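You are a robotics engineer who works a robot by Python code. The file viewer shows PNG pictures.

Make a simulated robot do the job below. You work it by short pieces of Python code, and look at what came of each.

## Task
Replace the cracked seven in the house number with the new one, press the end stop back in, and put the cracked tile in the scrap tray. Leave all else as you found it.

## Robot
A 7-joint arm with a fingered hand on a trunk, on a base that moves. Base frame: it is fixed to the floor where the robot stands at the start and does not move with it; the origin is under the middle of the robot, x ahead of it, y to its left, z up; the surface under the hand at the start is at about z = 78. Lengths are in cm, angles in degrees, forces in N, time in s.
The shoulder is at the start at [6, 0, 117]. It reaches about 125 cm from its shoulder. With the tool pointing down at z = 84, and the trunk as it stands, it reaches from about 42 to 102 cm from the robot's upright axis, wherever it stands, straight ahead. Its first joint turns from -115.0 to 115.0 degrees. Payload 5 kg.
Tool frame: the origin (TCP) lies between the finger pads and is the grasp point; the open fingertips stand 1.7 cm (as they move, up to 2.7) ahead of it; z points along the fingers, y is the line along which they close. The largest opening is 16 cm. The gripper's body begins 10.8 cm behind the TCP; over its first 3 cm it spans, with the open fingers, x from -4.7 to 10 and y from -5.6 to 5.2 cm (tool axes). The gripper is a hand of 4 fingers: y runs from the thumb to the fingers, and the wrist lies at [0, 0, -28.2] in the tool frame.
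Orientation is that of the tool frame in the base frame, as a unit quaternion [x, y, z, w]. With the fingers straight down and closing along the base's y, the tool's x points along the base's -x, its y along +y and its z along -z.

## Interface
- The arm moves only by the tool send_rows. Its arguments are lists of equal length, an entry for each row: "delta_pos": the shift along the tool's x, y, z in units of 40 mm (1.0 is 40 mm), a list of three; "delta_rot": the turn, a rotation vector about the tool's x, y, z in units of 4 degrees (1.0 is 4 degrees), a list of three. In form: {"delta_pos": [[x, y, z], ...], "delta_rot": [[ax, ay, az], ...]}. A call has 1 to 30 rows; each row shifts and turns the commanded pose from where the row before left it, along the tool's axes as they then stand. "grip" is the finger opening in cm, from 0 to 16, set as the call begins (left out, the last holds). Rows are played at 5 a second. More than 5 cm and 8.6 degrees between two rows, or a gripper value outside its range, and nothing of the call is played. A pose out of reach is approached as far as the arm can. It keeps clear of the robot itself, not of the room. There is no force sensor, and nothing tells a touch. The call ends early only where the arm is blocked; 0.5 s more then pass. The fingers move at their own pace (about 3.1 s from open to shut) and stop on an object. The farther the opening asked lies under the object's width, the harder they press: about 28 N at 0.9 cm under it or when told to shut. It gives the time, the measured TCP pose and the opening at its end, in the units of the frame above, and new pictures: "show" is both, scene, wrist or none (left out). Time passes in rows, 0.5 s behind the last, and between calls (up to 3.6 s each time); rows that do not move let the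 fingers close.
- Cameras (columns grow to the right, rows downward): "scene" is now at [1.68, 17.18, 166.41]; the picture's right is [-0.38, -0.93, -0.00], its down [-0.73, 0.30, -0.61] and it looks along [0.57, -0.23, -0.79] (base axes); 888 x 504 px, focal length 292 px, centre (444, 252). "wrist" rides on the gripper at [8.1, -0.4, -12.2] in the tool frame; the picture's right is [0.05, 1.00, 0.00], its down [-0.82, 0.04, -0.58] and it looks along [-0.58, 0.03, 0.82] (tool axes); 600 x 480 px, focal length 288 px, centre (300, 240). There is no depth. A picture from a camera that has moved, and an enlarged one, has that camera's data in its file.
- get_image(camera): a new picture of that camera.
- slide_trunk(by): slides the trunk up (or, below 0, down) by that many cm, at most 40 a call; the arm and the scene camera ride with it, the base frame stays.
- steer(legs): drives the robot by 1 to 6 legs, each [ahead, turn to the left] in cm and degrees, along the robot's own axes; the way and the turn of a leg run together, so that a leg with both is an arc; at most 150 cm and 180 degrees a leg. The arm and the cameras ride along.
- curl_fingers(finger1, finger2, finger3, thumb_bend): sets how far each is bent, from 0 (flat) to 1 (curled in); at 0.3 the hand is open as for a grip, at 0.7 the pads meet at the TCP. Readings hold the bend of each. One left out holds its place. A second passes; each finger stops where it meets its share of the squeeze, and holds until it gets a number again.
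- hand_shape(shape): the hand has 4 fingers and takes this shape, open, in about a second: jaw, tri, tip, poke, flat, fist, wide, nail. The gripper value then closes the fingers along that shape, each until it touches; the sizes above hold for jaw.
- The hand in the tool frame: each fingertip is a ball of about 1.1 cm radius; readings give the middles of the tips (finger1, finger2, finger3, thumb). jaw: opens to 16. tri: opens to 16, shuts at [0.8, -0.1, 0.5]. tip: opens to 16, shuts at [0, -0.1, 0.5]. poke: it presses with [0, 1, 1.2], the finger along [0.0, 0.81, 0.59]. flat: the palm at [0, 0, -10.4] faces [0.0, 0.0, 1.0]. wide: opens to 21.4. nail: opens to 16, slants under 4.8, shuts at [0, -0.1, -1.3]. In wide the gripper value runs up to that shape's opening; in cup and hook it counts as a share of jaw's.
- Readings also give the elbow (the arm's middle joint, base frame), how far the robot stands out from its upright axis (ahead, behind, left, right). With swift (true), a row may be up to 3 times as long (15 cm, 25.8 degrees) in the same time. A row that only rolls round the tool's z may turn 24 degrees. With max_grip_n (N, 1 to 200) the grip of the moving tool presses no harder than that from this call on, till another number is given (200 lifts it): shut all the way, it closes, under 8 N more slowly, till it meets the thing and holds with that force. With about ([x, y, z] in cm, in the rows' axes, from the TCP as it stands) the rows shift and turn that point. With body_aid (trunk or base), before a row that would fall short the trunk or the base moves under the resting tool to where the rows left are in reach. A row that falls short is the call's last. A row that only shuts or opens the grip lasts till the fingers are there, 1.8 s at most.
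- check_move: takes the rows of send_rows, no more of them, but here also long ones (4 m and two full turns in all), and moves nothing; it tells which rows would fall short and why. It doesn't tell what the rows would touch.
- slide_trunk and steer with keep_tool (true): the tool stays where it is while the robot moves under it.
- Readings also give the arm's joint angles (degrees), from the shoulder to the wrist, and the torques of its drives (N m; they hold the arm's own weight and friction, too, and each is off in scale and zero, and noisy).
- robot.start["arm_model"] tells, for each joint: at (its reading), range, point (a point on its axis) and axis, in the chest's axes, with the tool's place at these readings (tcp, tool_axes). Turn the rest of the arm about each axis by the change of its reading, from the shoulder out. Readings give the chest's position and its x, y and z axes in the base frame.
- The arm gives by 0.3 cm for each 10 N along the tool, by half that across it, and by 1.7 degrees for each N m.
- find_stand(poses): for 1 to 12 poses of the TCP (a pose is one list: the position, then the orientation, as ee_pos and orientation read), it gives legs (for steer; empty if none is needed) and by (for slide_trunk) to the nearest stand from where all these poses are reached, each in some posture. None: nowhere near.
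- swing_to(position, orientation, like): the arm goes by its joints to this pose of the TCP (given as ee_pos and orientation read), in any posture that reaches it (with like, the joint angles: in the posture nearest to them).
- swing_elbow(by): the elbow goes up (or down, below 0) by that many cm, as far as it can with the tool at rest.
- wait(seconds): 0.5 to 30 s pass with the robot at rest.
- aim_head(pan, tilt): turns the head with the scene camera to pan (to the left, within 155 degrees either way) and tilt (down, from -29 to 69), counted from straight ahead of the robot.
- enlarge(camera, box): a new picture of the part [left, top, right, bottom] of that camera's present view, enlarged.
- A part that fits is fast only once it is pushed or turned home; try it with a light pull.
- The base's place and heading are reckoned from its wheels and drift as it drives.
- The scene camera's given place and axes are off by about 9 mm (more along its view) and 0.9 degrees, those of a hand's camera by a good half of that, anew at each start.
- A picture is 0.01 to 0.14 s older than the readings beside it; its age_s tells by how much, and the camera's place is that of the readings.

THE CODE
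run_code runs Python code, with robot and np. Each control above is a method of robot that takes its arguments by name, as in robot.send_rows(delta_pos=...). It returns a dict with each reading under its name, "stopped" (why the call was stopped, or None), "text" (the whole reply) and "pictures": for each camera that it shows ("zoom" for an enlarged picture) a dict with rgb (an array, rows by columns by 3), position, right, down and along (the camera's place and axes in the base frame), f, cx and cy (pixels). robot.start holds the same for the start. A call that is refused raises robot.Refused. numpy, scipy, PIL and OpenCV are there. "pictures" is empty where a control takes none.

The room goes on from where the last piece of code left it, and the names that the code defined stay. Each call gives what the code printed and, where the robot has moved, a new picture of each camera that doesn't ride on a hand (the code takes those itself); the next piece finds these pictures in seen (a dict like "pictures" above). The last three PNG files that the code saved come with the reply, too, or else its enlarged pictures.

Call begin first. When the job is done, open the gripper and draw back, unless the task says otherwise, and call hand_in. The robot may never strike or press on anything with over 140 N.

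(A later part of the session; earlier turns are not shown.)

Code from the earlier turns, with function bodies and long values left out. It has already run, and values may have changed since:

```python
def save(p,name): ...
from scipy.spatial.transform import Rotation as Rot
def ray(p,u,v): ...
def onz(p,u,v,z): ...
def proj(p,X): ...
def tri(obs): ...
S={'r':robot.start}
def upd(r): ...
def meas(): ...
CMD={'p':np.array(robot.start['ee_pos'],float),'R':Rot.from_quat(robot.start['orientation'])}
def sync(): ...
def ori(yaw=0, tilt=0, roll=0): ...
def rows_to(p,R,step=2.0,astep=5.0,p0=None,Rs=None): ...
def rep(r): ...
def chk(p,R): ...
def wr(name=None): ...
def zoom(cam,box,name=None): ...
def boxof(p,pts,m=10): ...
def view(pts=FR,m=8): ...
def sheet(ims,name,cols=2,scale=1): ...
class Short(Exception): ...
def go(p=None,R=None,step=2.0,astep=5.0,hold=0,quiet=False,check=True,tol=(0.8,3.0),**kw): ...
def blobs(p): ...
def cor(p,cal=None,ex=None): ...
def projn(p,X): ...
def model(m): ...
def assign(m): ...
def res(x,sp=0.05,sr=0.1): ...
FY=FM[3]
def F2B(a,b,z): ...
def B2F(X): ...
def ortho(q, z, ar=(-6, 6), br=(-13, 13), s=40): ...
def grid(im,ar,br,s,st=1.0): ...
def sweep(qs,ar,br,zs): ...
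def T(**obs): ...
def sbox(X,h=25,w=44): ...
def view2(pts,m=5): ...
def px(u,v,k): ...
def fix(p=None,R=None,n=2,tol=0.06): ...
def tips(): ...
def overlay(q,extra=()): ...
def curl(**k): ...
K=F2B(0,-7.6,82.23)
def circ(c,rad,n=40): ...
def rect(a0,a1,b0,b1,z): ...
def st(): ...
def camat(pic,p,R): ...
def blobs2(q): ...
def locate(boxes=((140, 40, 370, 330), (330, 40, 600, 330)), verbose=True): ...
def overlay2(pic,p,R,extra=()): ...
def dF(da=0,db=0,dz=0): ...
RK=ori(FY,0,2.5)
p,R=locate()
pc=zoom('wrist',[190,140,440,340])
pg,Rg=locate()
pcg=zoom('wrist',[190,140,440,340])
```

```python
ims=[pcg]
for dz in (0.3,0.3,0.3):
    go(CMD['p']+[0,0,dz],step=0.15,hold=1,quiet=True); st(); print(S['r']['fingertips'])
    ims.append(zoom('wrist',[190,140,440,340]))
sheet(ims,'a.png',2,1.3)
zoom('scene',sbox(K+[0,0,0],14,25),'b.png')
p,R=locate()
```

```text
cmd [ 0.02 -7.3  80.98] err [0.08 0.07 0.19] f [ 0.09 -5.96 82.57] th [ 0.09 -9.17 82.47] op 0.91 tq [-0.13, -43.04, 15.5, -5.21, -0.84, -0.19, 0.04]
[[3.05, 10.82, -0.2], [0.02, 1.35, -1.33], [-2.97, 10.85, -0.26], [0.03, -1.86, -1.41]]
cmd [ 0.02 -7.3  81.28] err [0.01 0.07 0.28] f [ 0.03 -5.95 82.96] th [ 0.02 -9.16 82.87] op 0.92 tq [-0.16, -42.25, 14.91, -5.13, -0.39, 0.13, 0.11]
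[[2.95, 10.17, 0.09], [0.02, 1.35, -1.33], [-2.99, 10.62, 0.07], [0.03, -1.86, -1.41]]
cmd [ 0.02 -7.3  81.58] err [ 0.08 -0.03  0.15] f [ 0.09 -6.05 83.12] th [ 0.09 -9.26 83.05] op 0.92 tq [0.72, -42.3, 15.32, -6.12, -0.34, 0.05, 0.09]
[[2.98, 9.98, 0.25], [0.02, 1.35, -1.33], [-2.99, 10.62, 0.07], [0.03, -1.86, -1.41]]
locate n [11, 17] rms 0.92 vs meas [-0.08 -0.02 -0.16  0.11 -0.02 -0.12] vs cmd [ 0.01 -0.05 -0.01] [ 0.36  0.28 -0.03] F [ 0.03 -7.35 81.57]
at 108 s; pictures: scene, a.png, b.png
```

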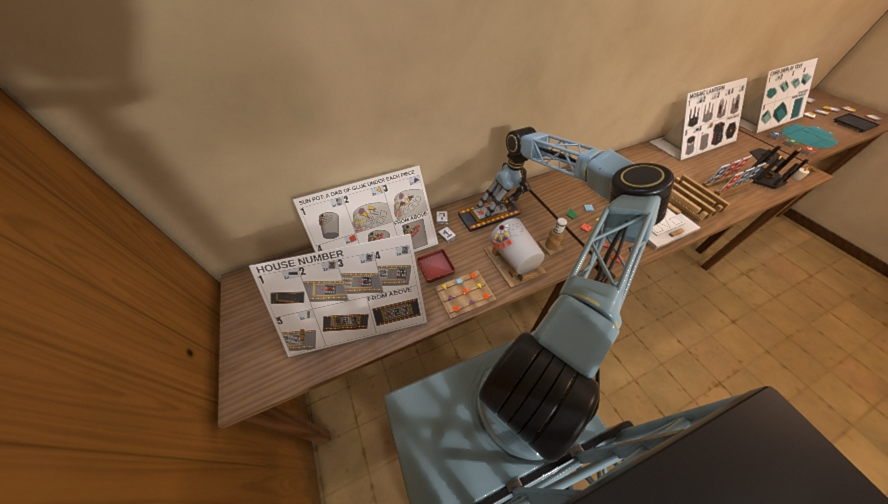

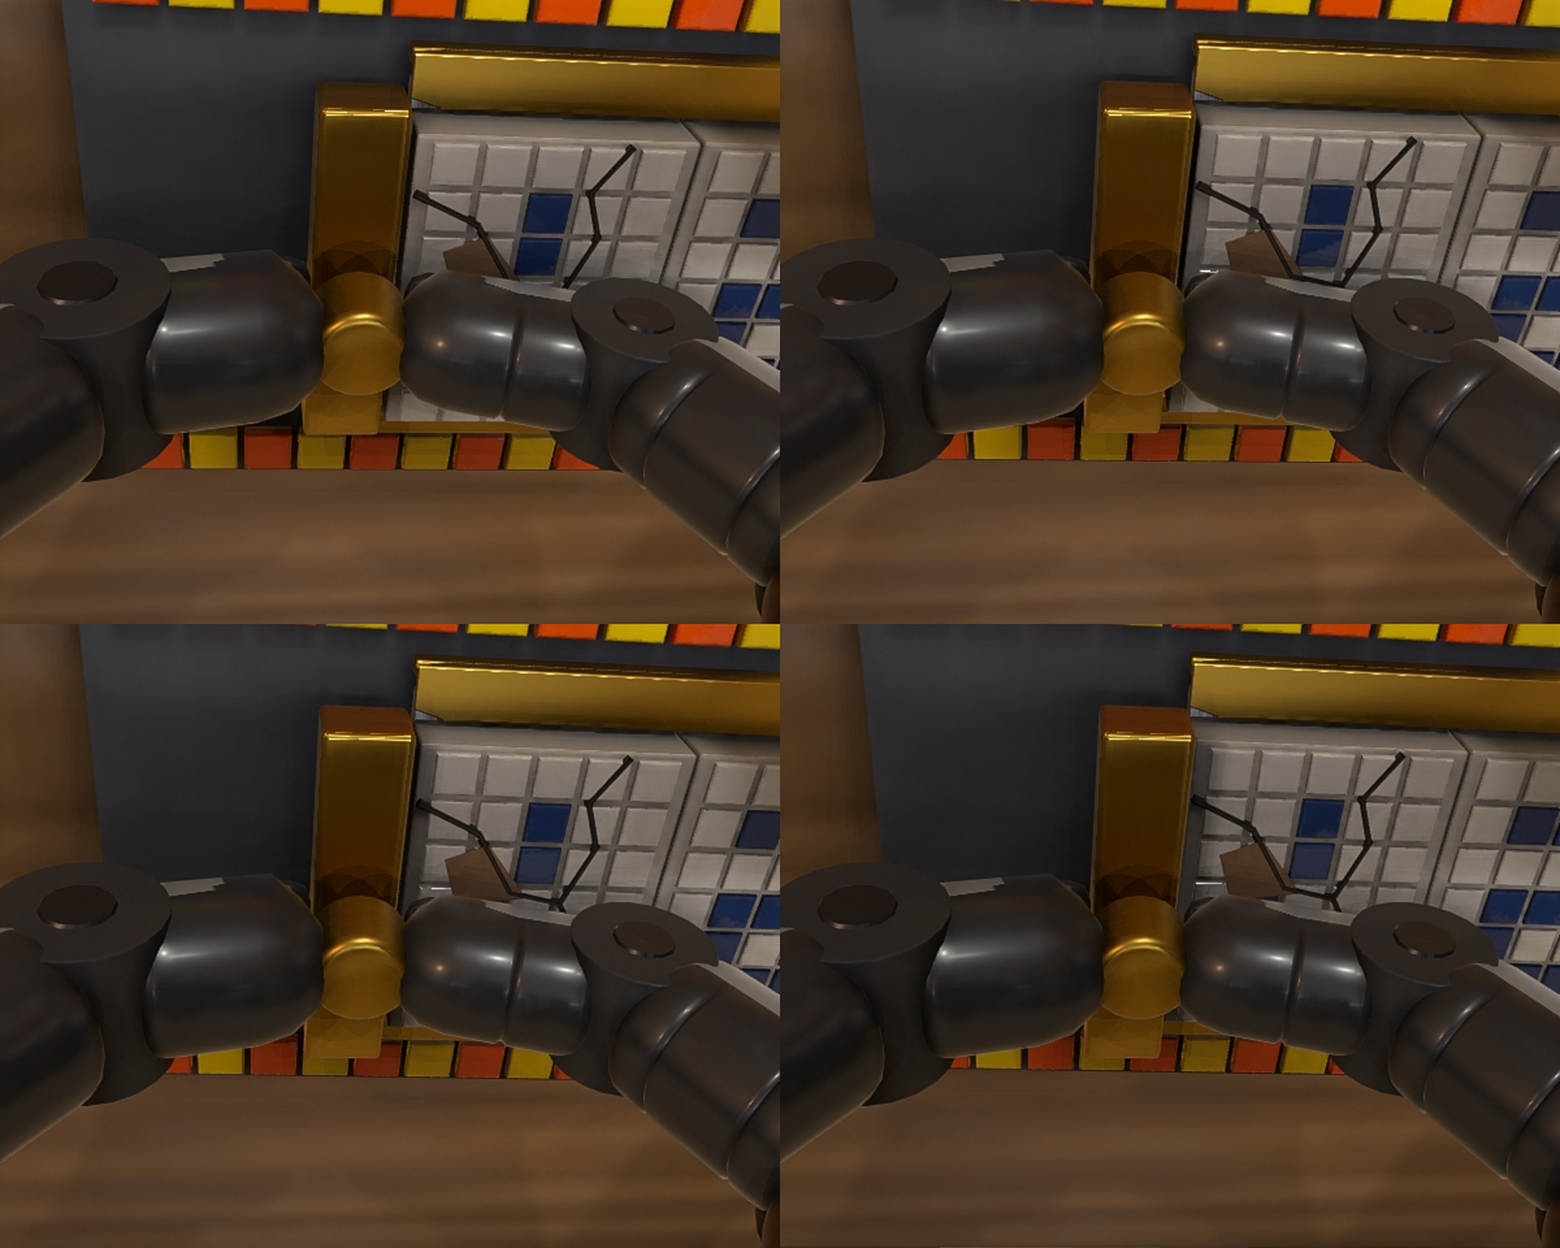

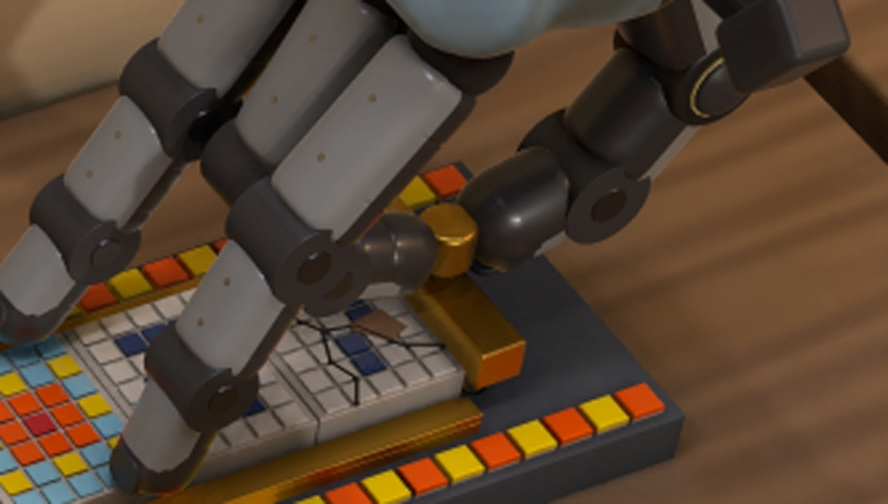

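```python
go(CMD['p']+[0,0,1.0],step=0.25,hold=1,quiet=True); st(); print(S['r']['fingertips'])
go(CMD['p']+[0,0,3.0],step=0.6,hold=1,quiet=True); st(); print(S['r']['fingertips'])
go(CMD['p']+dF(0,-4,0),step=1,hold=1,quiet=True); st(); print(S['r']['fingertips'])
p,R=locate()
pc=zoom('wrist',[200,110,450,310]); H1=camat(pc,p,R)
sheet([pc,zoom('wrist',[190,140,440,340])],'a.png',2,1.4)
zoom('scene',sbox(K+[0,-2,1],14,25),'b.png')
```

```text
cmd [ 0.02 -7.3  82.58] err [ 0.02  0.01 -0.11] f [ 0.03 -5.99 83.85] th [ 0.03 -9.2  83.8 ] op 0.92 tq [-1.59, -42.67, 17.68, -4.7, 0.44, 0.24, 0.02]
[[2.98, 9.45, 0.39], [0.02, 1.35, -1.33], [-2.99, 10.62, 0.07], [0.03, -1.86, -1.41]]
cmd [ 0.02 -7.3  85.58] err [0.04 0.   0.2 ] f [ 0.05 -6.   87.16] th [ 0.05 -9.21 87.11] op 0.92 tq [-1.0, -42.22, 16.84, -5.8, 0.44, 0.15, -0.03]
[[2.98, 9.45, 0.39], [0.02, 1.35, -1.33], [-2.99, 10.62, 0.07], [0.03, -1.86, -1.41]]
cmd [  0.02 -11.3   85.58] err [ 0.1  -0.04  0.16] f [  0.11 -10.05  87.13] th [  0.11 -13.26  87.07] op 0.9 tq [-0.74, -44.97, 16.94, -5.62, 0.32, 0.01, 0.25]
[[2.98, 9.45, 0.39], [0.02, 1.35, -1.33], [-2.99, 10.62, 0.07], [0.03, -1.86, -1.41]]
locate n [7, 22] rms 0.4 vs meas [-0.08 -0.1  -0.08  0.07 -0.1  -0.12] vs cmd [ 0.02 -0.15  0.08] [0.08 0.19 0.08] F [  0.04 -11.45  85.66]
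at 112 s; pictures: scene, a.png, b.png
```

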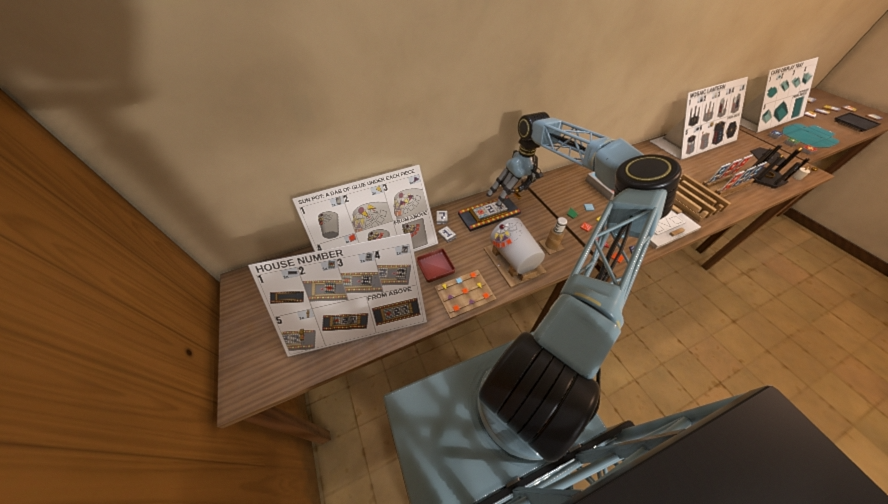

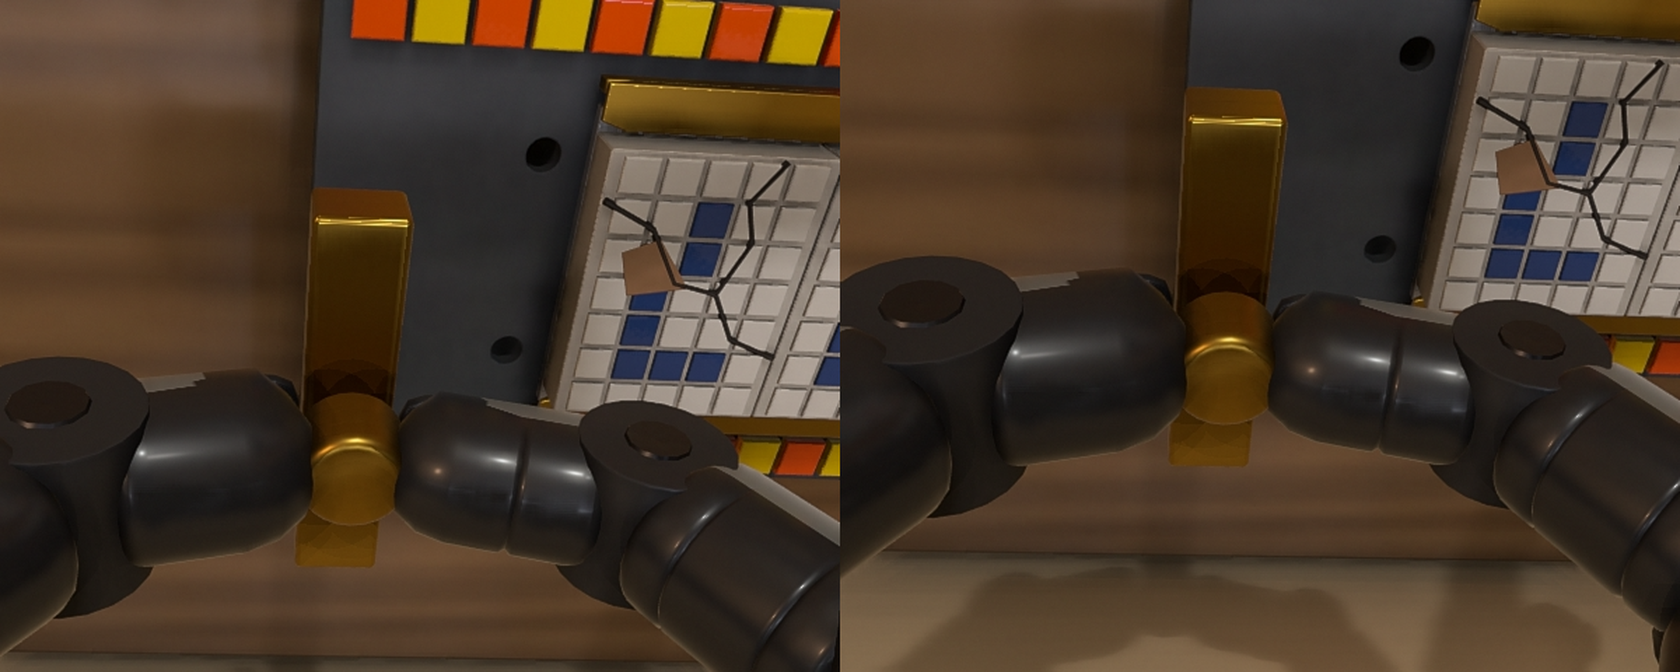

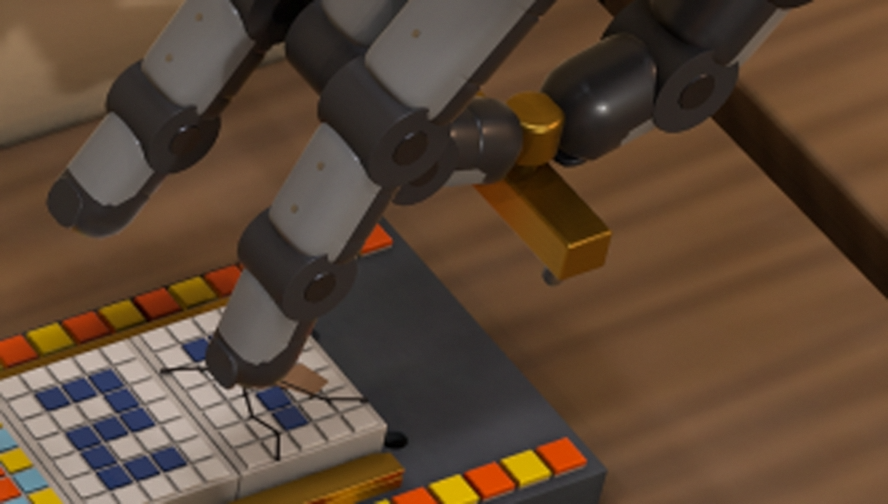

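```python
print('holes',B2F(onz(H1,543/1.4,154/1.4,79.33)),B2F(onz(H1,506/1.4,349/1.4,79.33)),B2F(onz(H1,526/1.4,154/1.4,79.33)),B2F(onz(H1,561/1.4,154/1.4,79.33)))
go(CMD['p']+dF(0,-10,3),step=1.5,hold=1)
g1=cor(wr()); g1z=cor(zoom('wrist',[150,20,350,180]))
go(CMD['p']+dF(0,-3.5,0),step=1.5,hold=1)
g2=cor(wr()); g2z=cor(zoom('wrist',[200,20,400,180]))
sheet([g1,g1z,g2,g2z],'a.png',2,1.2)
zoom('scene',sbox(CMD['p']+[0,0,-2],14,25),'b.png'); print(S['r']['fingertips'])
```

```text
holes [-2.25 -7.61 79.33] [ 2.19 -7.62 79.33] [-2.24 -7.95 79.33] [-2.27 -7.25 79.33]
t 114.0 pos [ 77.12 -55.02  88.78] err [ 0.23 -0.01  0.2 ] rerr [0.01 0.29 0.2 ] open 0.9 stop None
t 115.2 pos [ 77.01 -58.57  88.8 ] err [-0.01 -0.06  0.22] rerr [-0.1   0.29  0.09] open 0.9 stop None
[[2.98, 9.45, 0.39], [0.02, 1.35, -1.33], [-2.99, 10.62, 0.07], [0.03, -1.86, -1.41]]
at 115 s; pictures: scene, a.png, b.png
```

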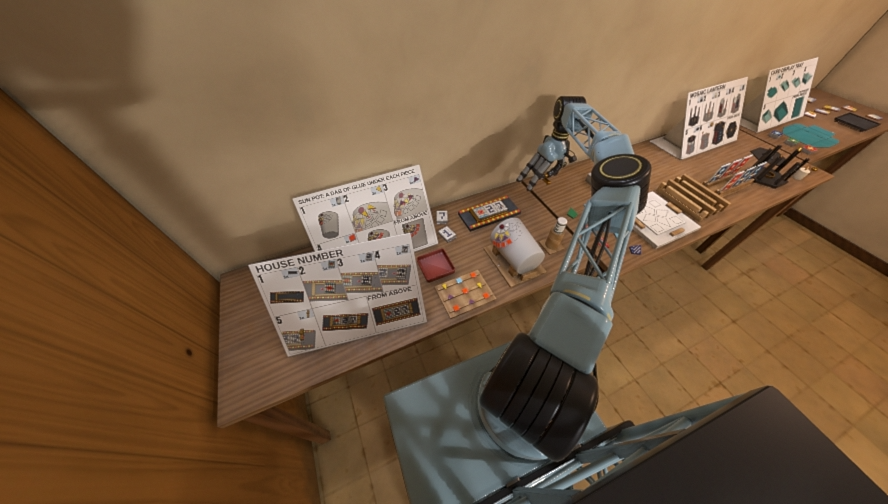

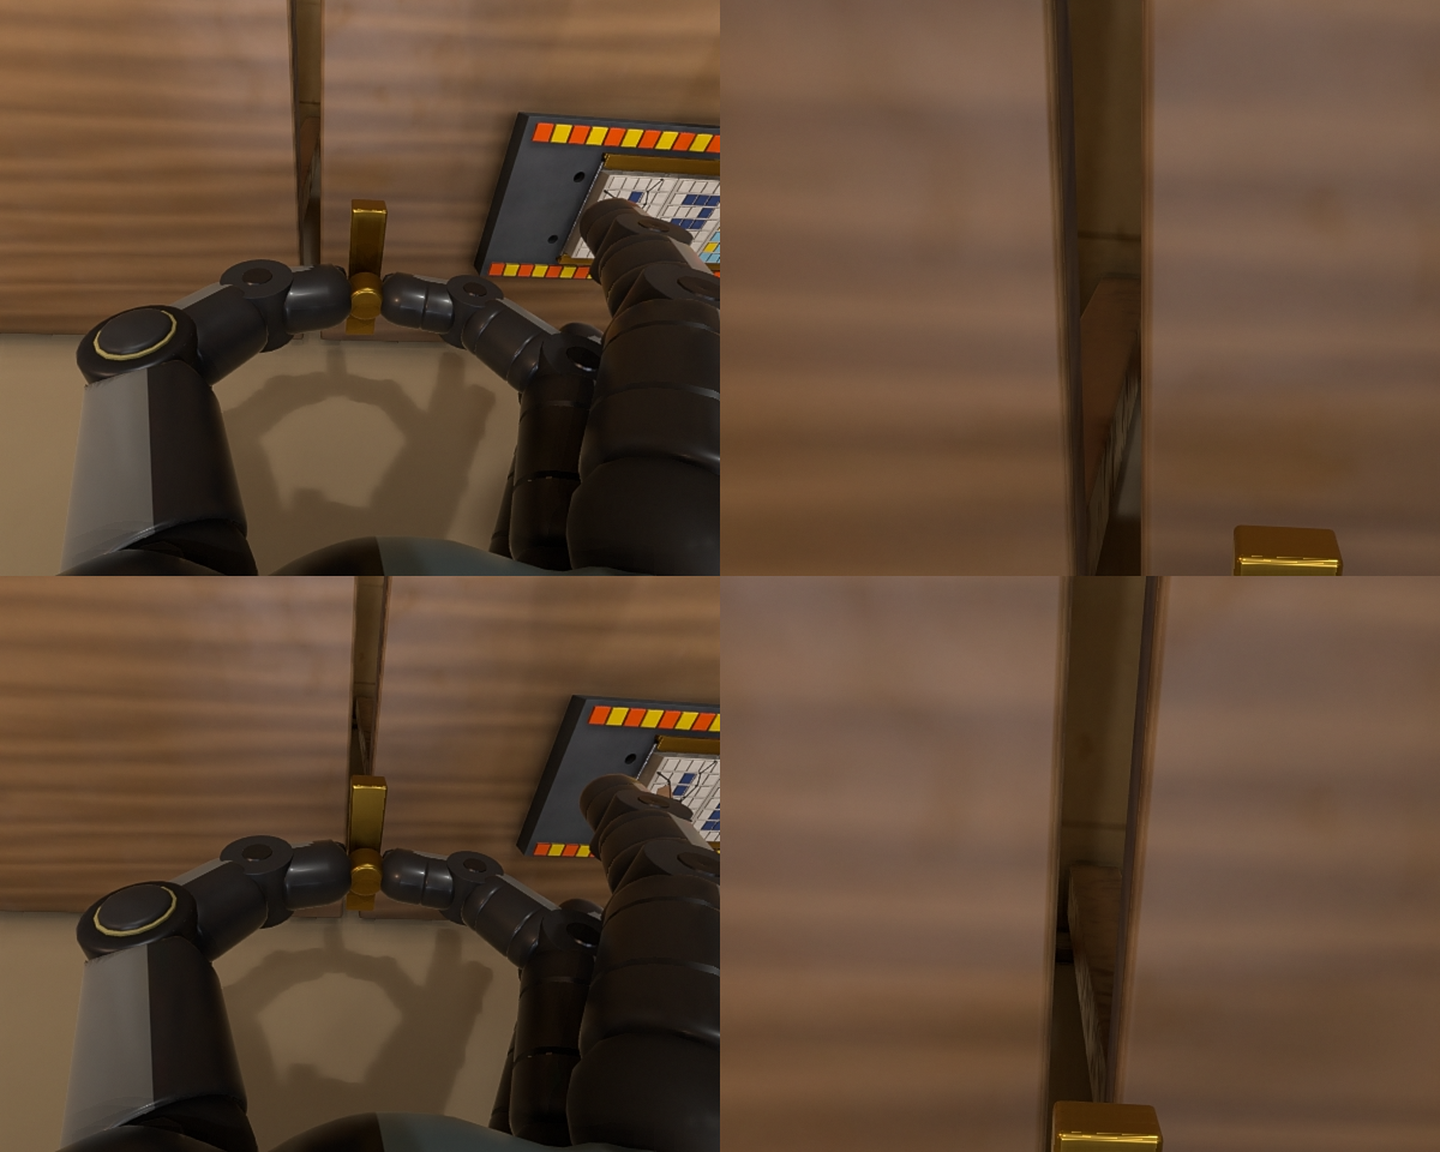

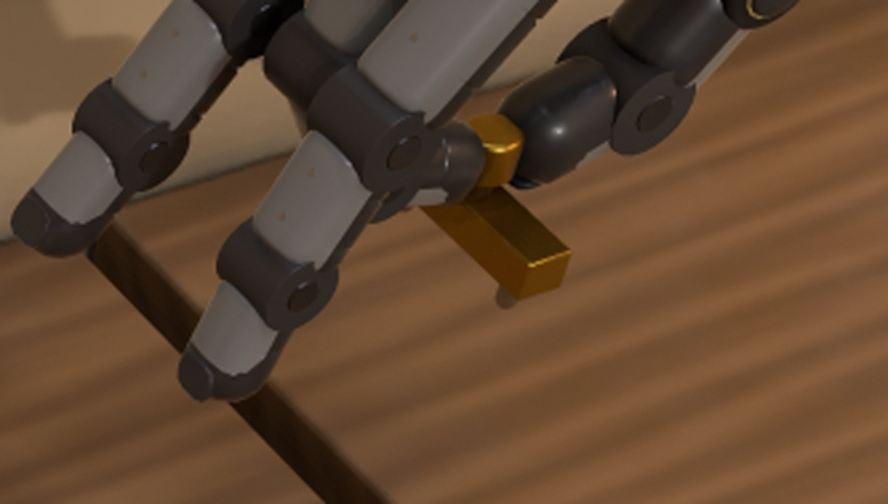

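```python
# stop pose in the tool frame (origin: middle of the bar's underside)
RS0=Rot.from_euler('z',FY,degrees=True); PS0=F2B(0,-7.61,79.33)
HS={'p':Rg.inv().apply(PS0-pg),'R':Rg.inv()*RS0}
def tool_for(ps,Rs,H): 
    R=Rs*H['R'].inv(); return np.array(ps)-R.apply(H['p']),R
def stop_lines(ps,Rs):
    L=[[Rs.apply([x_,y_,z_])+ps for x_,y_ in ((-3.2,-.66),(3.2,-.66),(3.2,.66),(-3.2,.66))] for z_ in (0,1.27)]
    L.append(Rs.apply(circ([0,0,2.9],0.78))+ps); return L
RP=Rot.from_euler('z',FY+43,degrees=True); PP=F2B(-4.72,11.2,79.67)
pt,Rt=tool_for(PP,RP,HS); print(pt,Rt.as_quat(),'cam',pt+Rt.apply([10.3,0,-12]),pt+Rt.apply([8.4,-2.5,-11]))
go(F2B(0,-10,89),step=2)
go(pt+[0,0,7],Rt,step=2,astep=4,hold=1)
go(pt+[0,0,3],Rt,step=1,hold=2)
p,R=locate(boxes=((60,0,330,220),(100,0,400,240)))
pc=zoom('wrist',[180,110,430,310])
sheet([overlay2(pc,p,R,stop_lines(p+R.apply(HS['p']),R*HS['R'])+stop_lines(PP,RP)[:1]),wr()],'a.png',2,1.4)
zoom('scene',sbox(PP+[-3,0,6],28,50),'b.png')
```

```text
[ 70.7  -22.47  81.2 ] [-0.38  0.92  0.03 -0.01] cam [ 63.99 -30.29  93.18] [ 67.06 -30.66  92.02]
t 117.4 pos [ 76.65 -43.51  88.99] err [ 0.22  0.21 -0.01] rerr [-0.21  0.29  0.09] open 0.9 stop None
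t 120.4 pos [ 70.65 -22.62  88.13] err [-0.05 -0.15 -0.07] rerr [-0.18  0.07 -0.06] open 0.9 stop None
t 121.8 pos [ 70.72 -22.62  84.15] err [ 0.02 -0.15 -0.05] rerr [-0.14 -0.04 -0.06] open 0.9 stop None
locate n [13, 11] rms 0.64 vs meas [-0.05  0.16  0.01 -0.02  0.32  0.05] vs cmd [-0.03  0.01 -0.03] [-0.15  0.28 -0.01] F [-4.93 11.47 84.16]
at 122 s; pictures: scene, a.png, b.png
```

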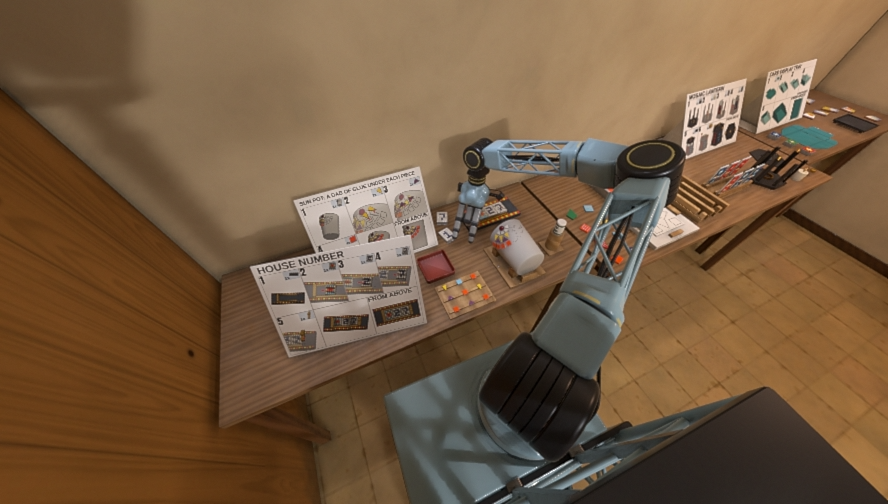

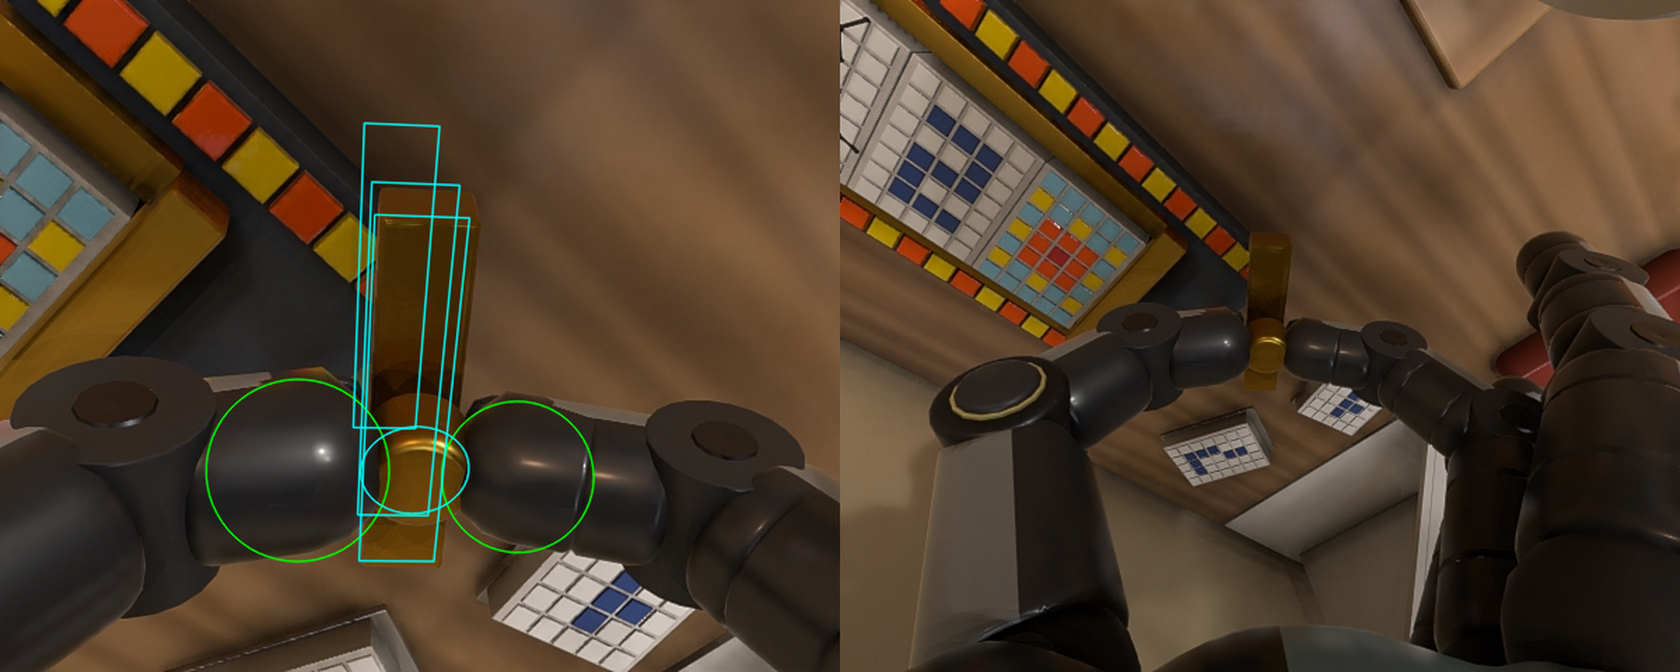

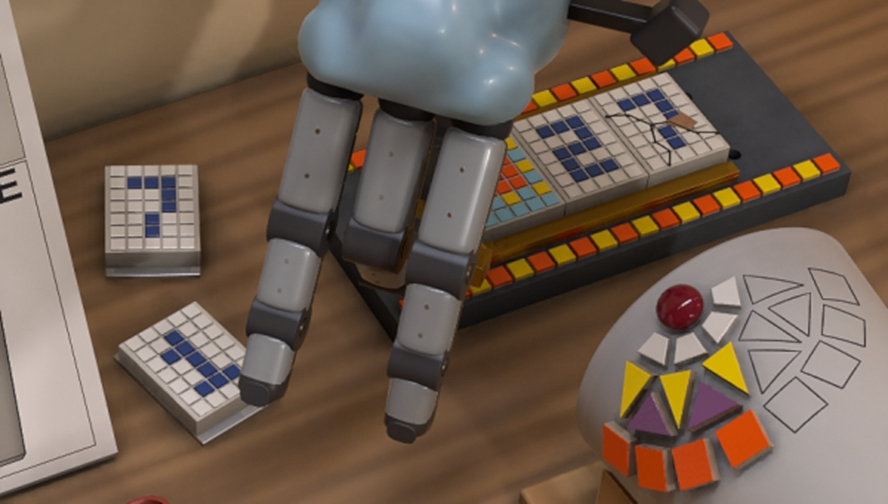

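```python
pt2=pt+Rt.apply([0,-0.1,0])
ims=[]
for dz in (1.2,0.6,0.3,0.1,-0.05):
    go(pt2+[0,0,dz],step=0.5,hold=2,quiet=True); st()
    p,R=locate(boxes=((60,0,330,220),(100,0,400,240)))
    if dz in (0.6,0.1,-0.05): ims.append(zoom('wrist',[180,110,430,310]))
ims.append(wr())
sheet(ims,'a.png',2,1.3)
```

```text
cmd [-4.83 11.39 82.39] err [-0.13 -0.08 -0.03] f [-5.73 12.23 83.68] th [-3.6   9.88 83.65] op 0.9 tq [-0.46, -37.69, 17.66, -3.75, 0.21, 0.1, -0.04]
locate n [10, 9] rms 0.41 vs meas [ 0.08  0.17 -0.05  0.04  0.    0.02] vs cmd [-0.05  0.09 -0.08] [-0.09 -0.04 -0.04] F [-4.87 11.48 82.31]
cmd [-4.83 11.39 81.79] err [-0.04  0.01 -0.11] f [-5.63 12.32 83.  ] th [-3.5   9.96 82.97] op 0.9 tq [-0.73, -37.05, 18.51, -4.88, 0.35, 0.01, 0.04]
locate n [9, 8] rms 0.51 vs meas [0.   0.05 0.02 0.05 0.   0.06] vs cmd [-0.03  0.06 -0.09] [-0.08 -0.04 -0.01] F [-4.86 11.44 81.7 ]
cmd [-4.83 11.39 81.49] err [ 0.01 -0.14 -0.13] f [-5.59 12.17 82.68] th [-3.46  9.81 82.65] op 0.9 tq [-1.04, -37.6, 17.33, -3.46, 0.24, 0.14, 0.09]
locate n [9, 8] rms 0.59 vs meas [-0.03  0.18  0.04  0.06  0.    0.05] vs cmd [-0.01  0.03 -0.09] [-0.07 -0.04 -0.01] F [-4.84 11.42 81.4 ]
cmd [-4.83 11.39 81.29] err [-0.01 -0.12  0.01] f [-5.61 12.19 82.62] th [-3.48  9.83 82.59] op 0.9 tq [-0.74, -37.57, 18.63, -4.34, 0.41, 0.2, 0.12]
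locate n [9, 8] rms 0.7 vs meas [-0.    0.15 -0.06  0.07  0.    0.08] vs cmd [-0.01  0.03 -0.05] [-0.07 -0.04  0.01] F [-4.84 11.41 81.24]
cmd [-4.83 11.39 81.14] err [ 0.02 -0.07 -0.11] f [-5.58 12.24 82.35] th [-3.45  9.88 82.32] op 0.9 tq [-0.93, -36.59, 18.39, -5.03, 0.26, 0.12, 0.06]
locate n [9, 8] rms 0.54 vs meas [-0.11  0.11  0.02  0.06  0.    0.07] vs cmd [-0.08  0.04 -0.09] [-0.08 -0.04  0.01] F [-4.91 11.43 81.05]
at 126 s; pictures: scene, a.png
```

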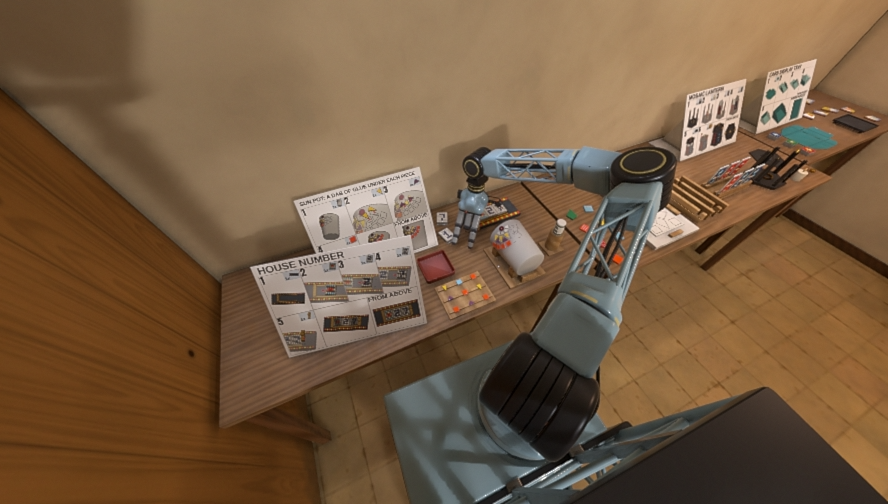

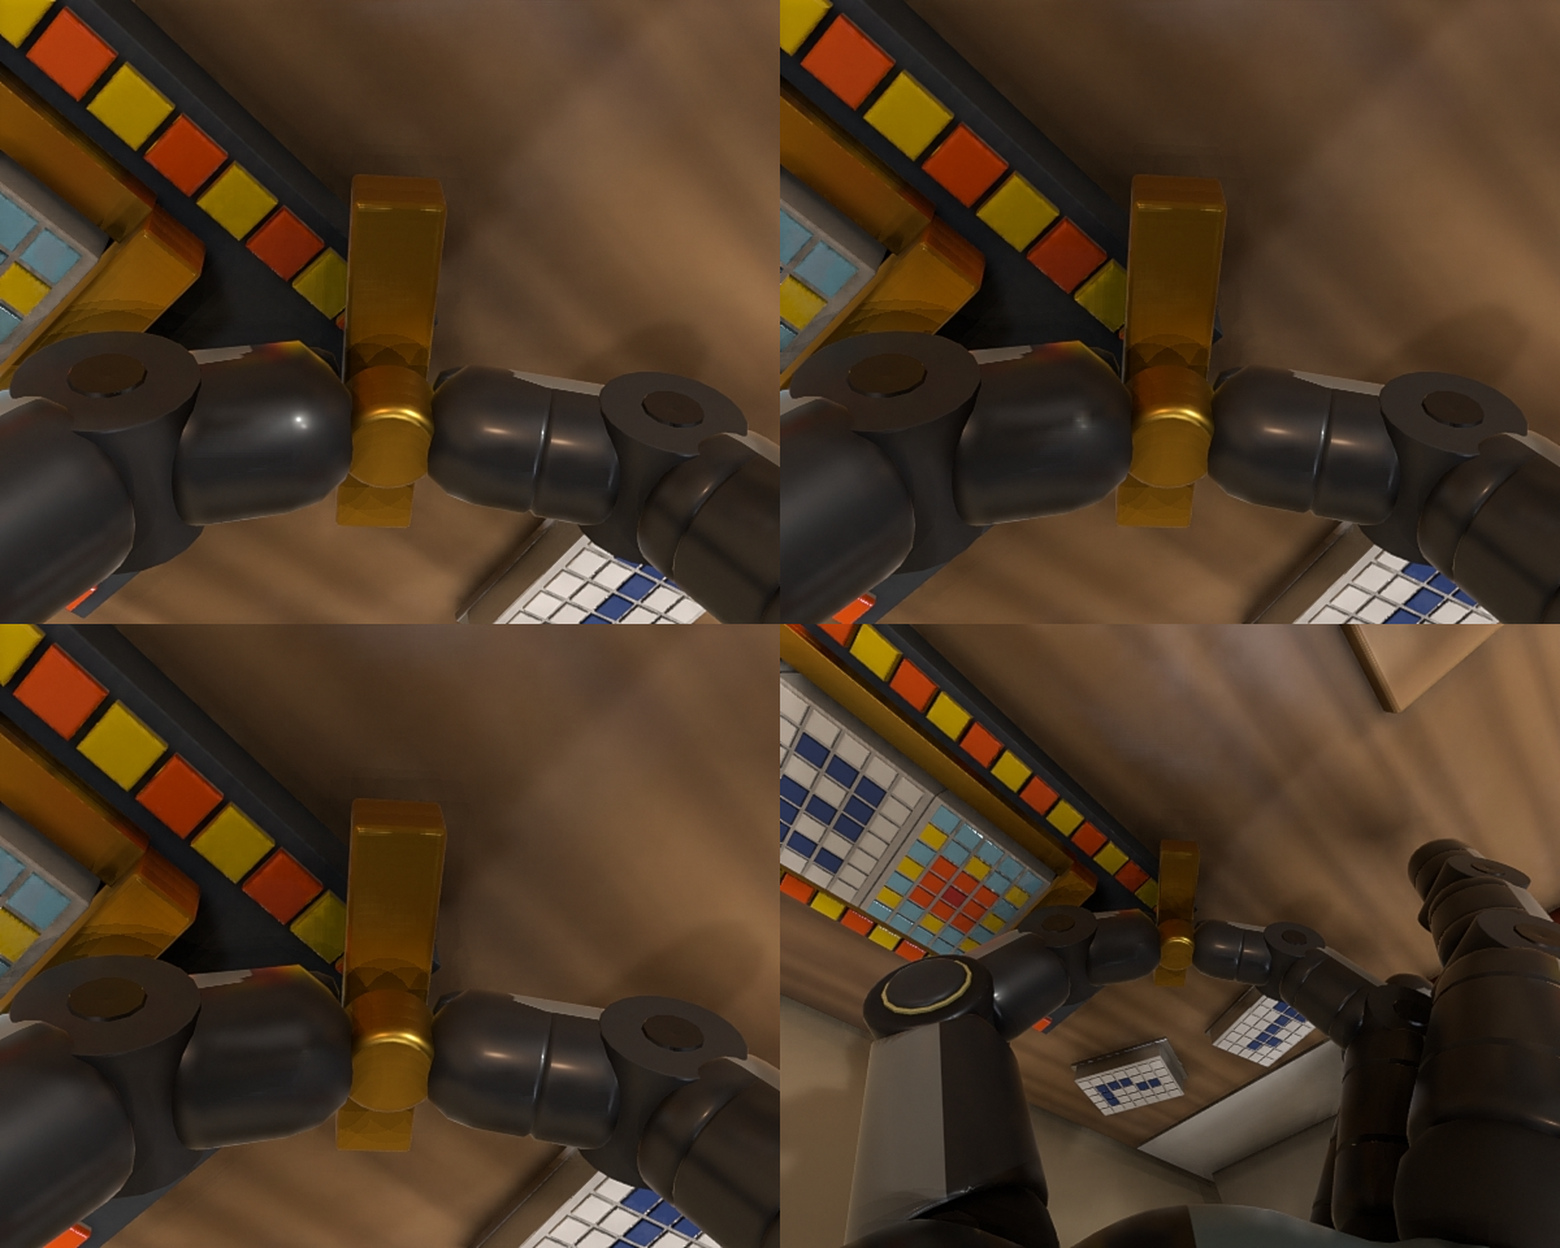

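```python
pt2=pt2+Rt.apply([0,-0.15,0]); pt2[2]=pt[2]
ims=[]
for dz in (-0.05,-0.17,-0.29,-0.41):
    go(pt2+[0,0,dz],step=0.5,hold=2,quiet=True); st()
    p,R=locate(boxes=((60,0,330,220),(100,0,400,240)))
    ims.append(zoom('wrist',[180,110,430,310]))
    if p[2]-CMD['p'][2]>0.02: break
sheet(ims,'a.png',2,1.3)
```

```text
cmd [-4.73 11.28 81.15] err [-0.   -0.13  0.  ] f [-5.5  12.07 82.47] th [-3.37  9.72 82.44] op 0.9 tq [-1.9, -37.96, 18.12, -3.66, 0.28, -0.03, 0.17]
locate n [9, 8] rms 0.88 vs meas [-0.07  0.22 -0.07  0.09  0.    0.09] vs cmd [-0.07  0.1  -0.06] [-0.05 -0.04  0.02] F [-4.8  11.38 81.08]
cmd [-4.73 11.28 81.03] err [-0.04 -0.14  0.12] f [-5.54 12.06 82.47] th [-3.41  9.71 82.44] op 0.9 tq [-1.05, -37.4, 17.52, -3.67, 0.27, 0.15, 0.09]
locate n [9, 8] rms 0.71 vs meas [-0.02  0.23 -0.12  0.09  0.    0.07] vs cmd [-0.06  0.09  0.  ] [-0.05 -0.04  0.01] F [-4.79 11.37 81.03]
cmd [-4.73 11.28 80.91] err [-0.02 -0.15  0.2 ] f [-5.52 12.05 82.43] th [-3.47  9.71 82.47] op 0.93 tq [0.13, -35.7, 16.1, -3.73, 0.29, 0.06, 0.14]
locate n [9, 8] rms 0.78 vs meas [-0.03  0.24 -0.12  0.07  0.    0.09] vs cmd [-0.05  0.09  0.08] [-0.07 -0.04  0.03] F [-4.78 11.37 80.99]
at 128 s; pictures: scene, a.png
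```

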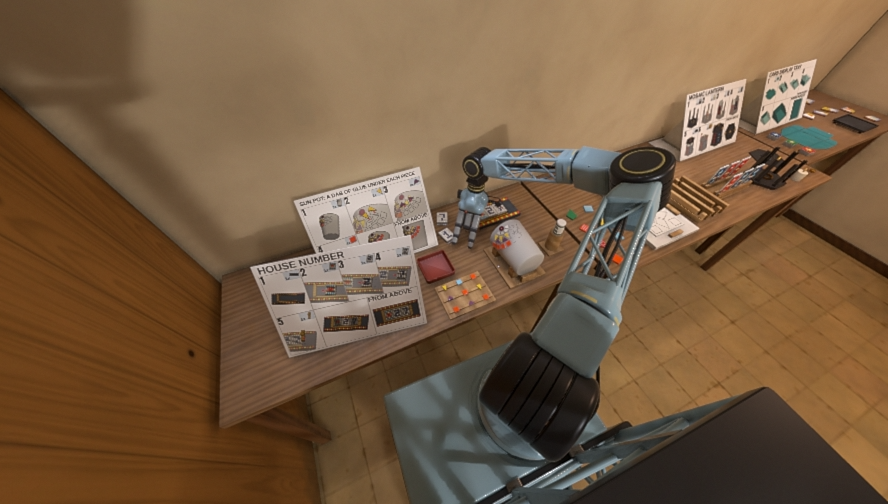

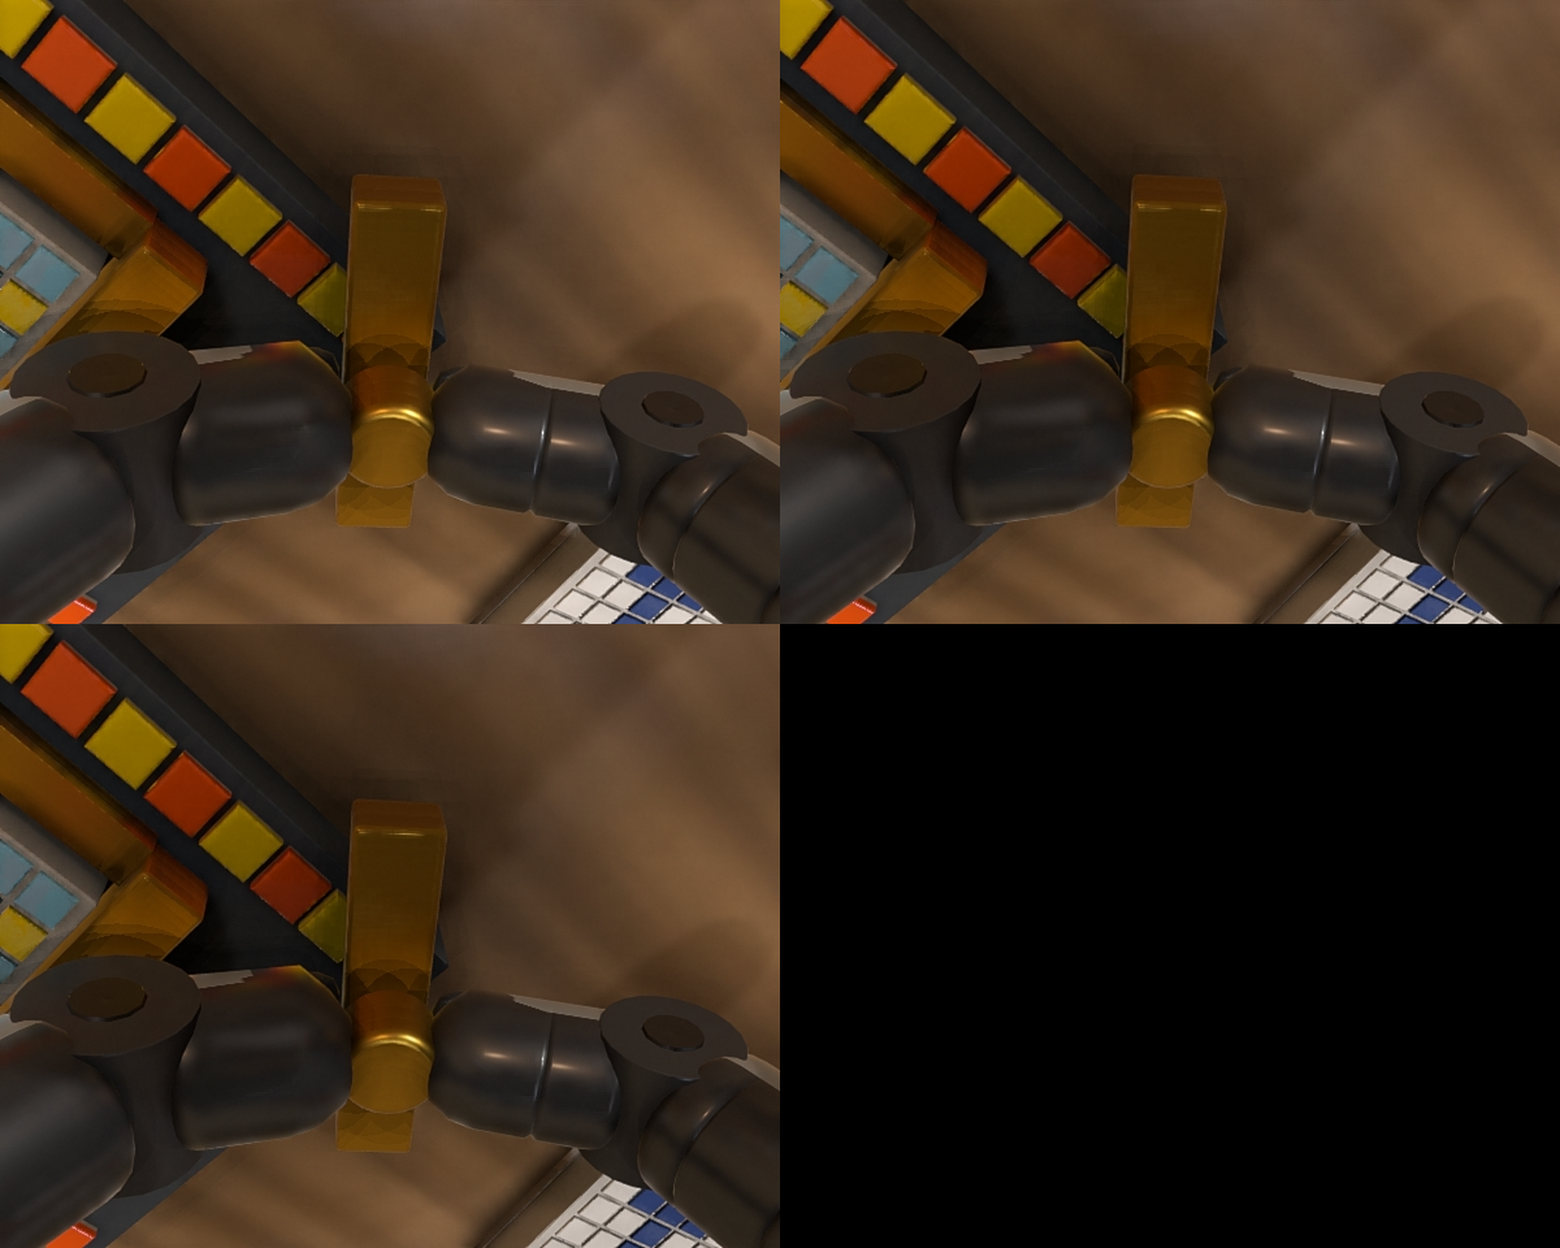

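```python
go(CMD['p']+[0,0,0.07],hold=1,quiet=True)
PARK=(CMD['p'].copy(),CMD['R']); PARKloc=locate(boxes=((60,0,330,220),(100,0,400,240)))
ims=[]
for g in (1.5,2.1,2.9):
    go(grip=g,hold=4,quiet=True); st(); print(S['r']['fingertips'])
    ims.append(zoom('wrist',[180,110,430,310]))
sheet(ims,'a.png',2,1.3)
```

```text
locate n [9, 8] rms 0.84 vs meas [-0.03  0.24 -0.13  0.08  0.    0.09] vs cmd [-0.06  0.09  0.02] [-0.05 -0.04  0.03] F [-4.78 11.37 80.99]
cmd [-4.73 11.28 80.98] err [-0.05  0.05  0.04] f [-5.73 12.47 82.39] th [-3.17  9.68 82.27] op 1.5 tq [-0.14, -36.1, 17.08, -4.16, 0.2, 0.22, -0.09]
[[2.98, 9.45, 0.39], [-0.07, 1.57, -1.28], [-2.96, 10.57, 0.05], [-0.05, -2.22, -1.39]]
cmd [-4.73 11.28 80.98] err [-0.04  0.04  0.02] f [-6.06 12.75 82.27] th [-3.15  9.54 82.25] op 2.09 tq [-0.96, -37.08, 17.23, -5.15, 0.11, 0.07, 0.09]
[[3.01, 12.53, -1.46], [-0.02, 2.0, -1.15], [-3.11, 12.3, -1.33], [0.03, -2.32, -1.4]]
cmd [-4.73 11.28 80.98] err [-0.05  0.04  0.02] f [-6.36 13.11 82.37] th [-2.91  9.28 82.16] op 2.88 tq [-0.8, -37.43, 17.99, -5.05, 0.5, 0.03, -0.06]
[[2.94, 12.4, -1.47], [-0.05, 2.47, -1.22], [-3.01, 12.41, -1.5], [0.02, -2.69, -1.33]]
at 133 s; pictures: scene, a.png
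```

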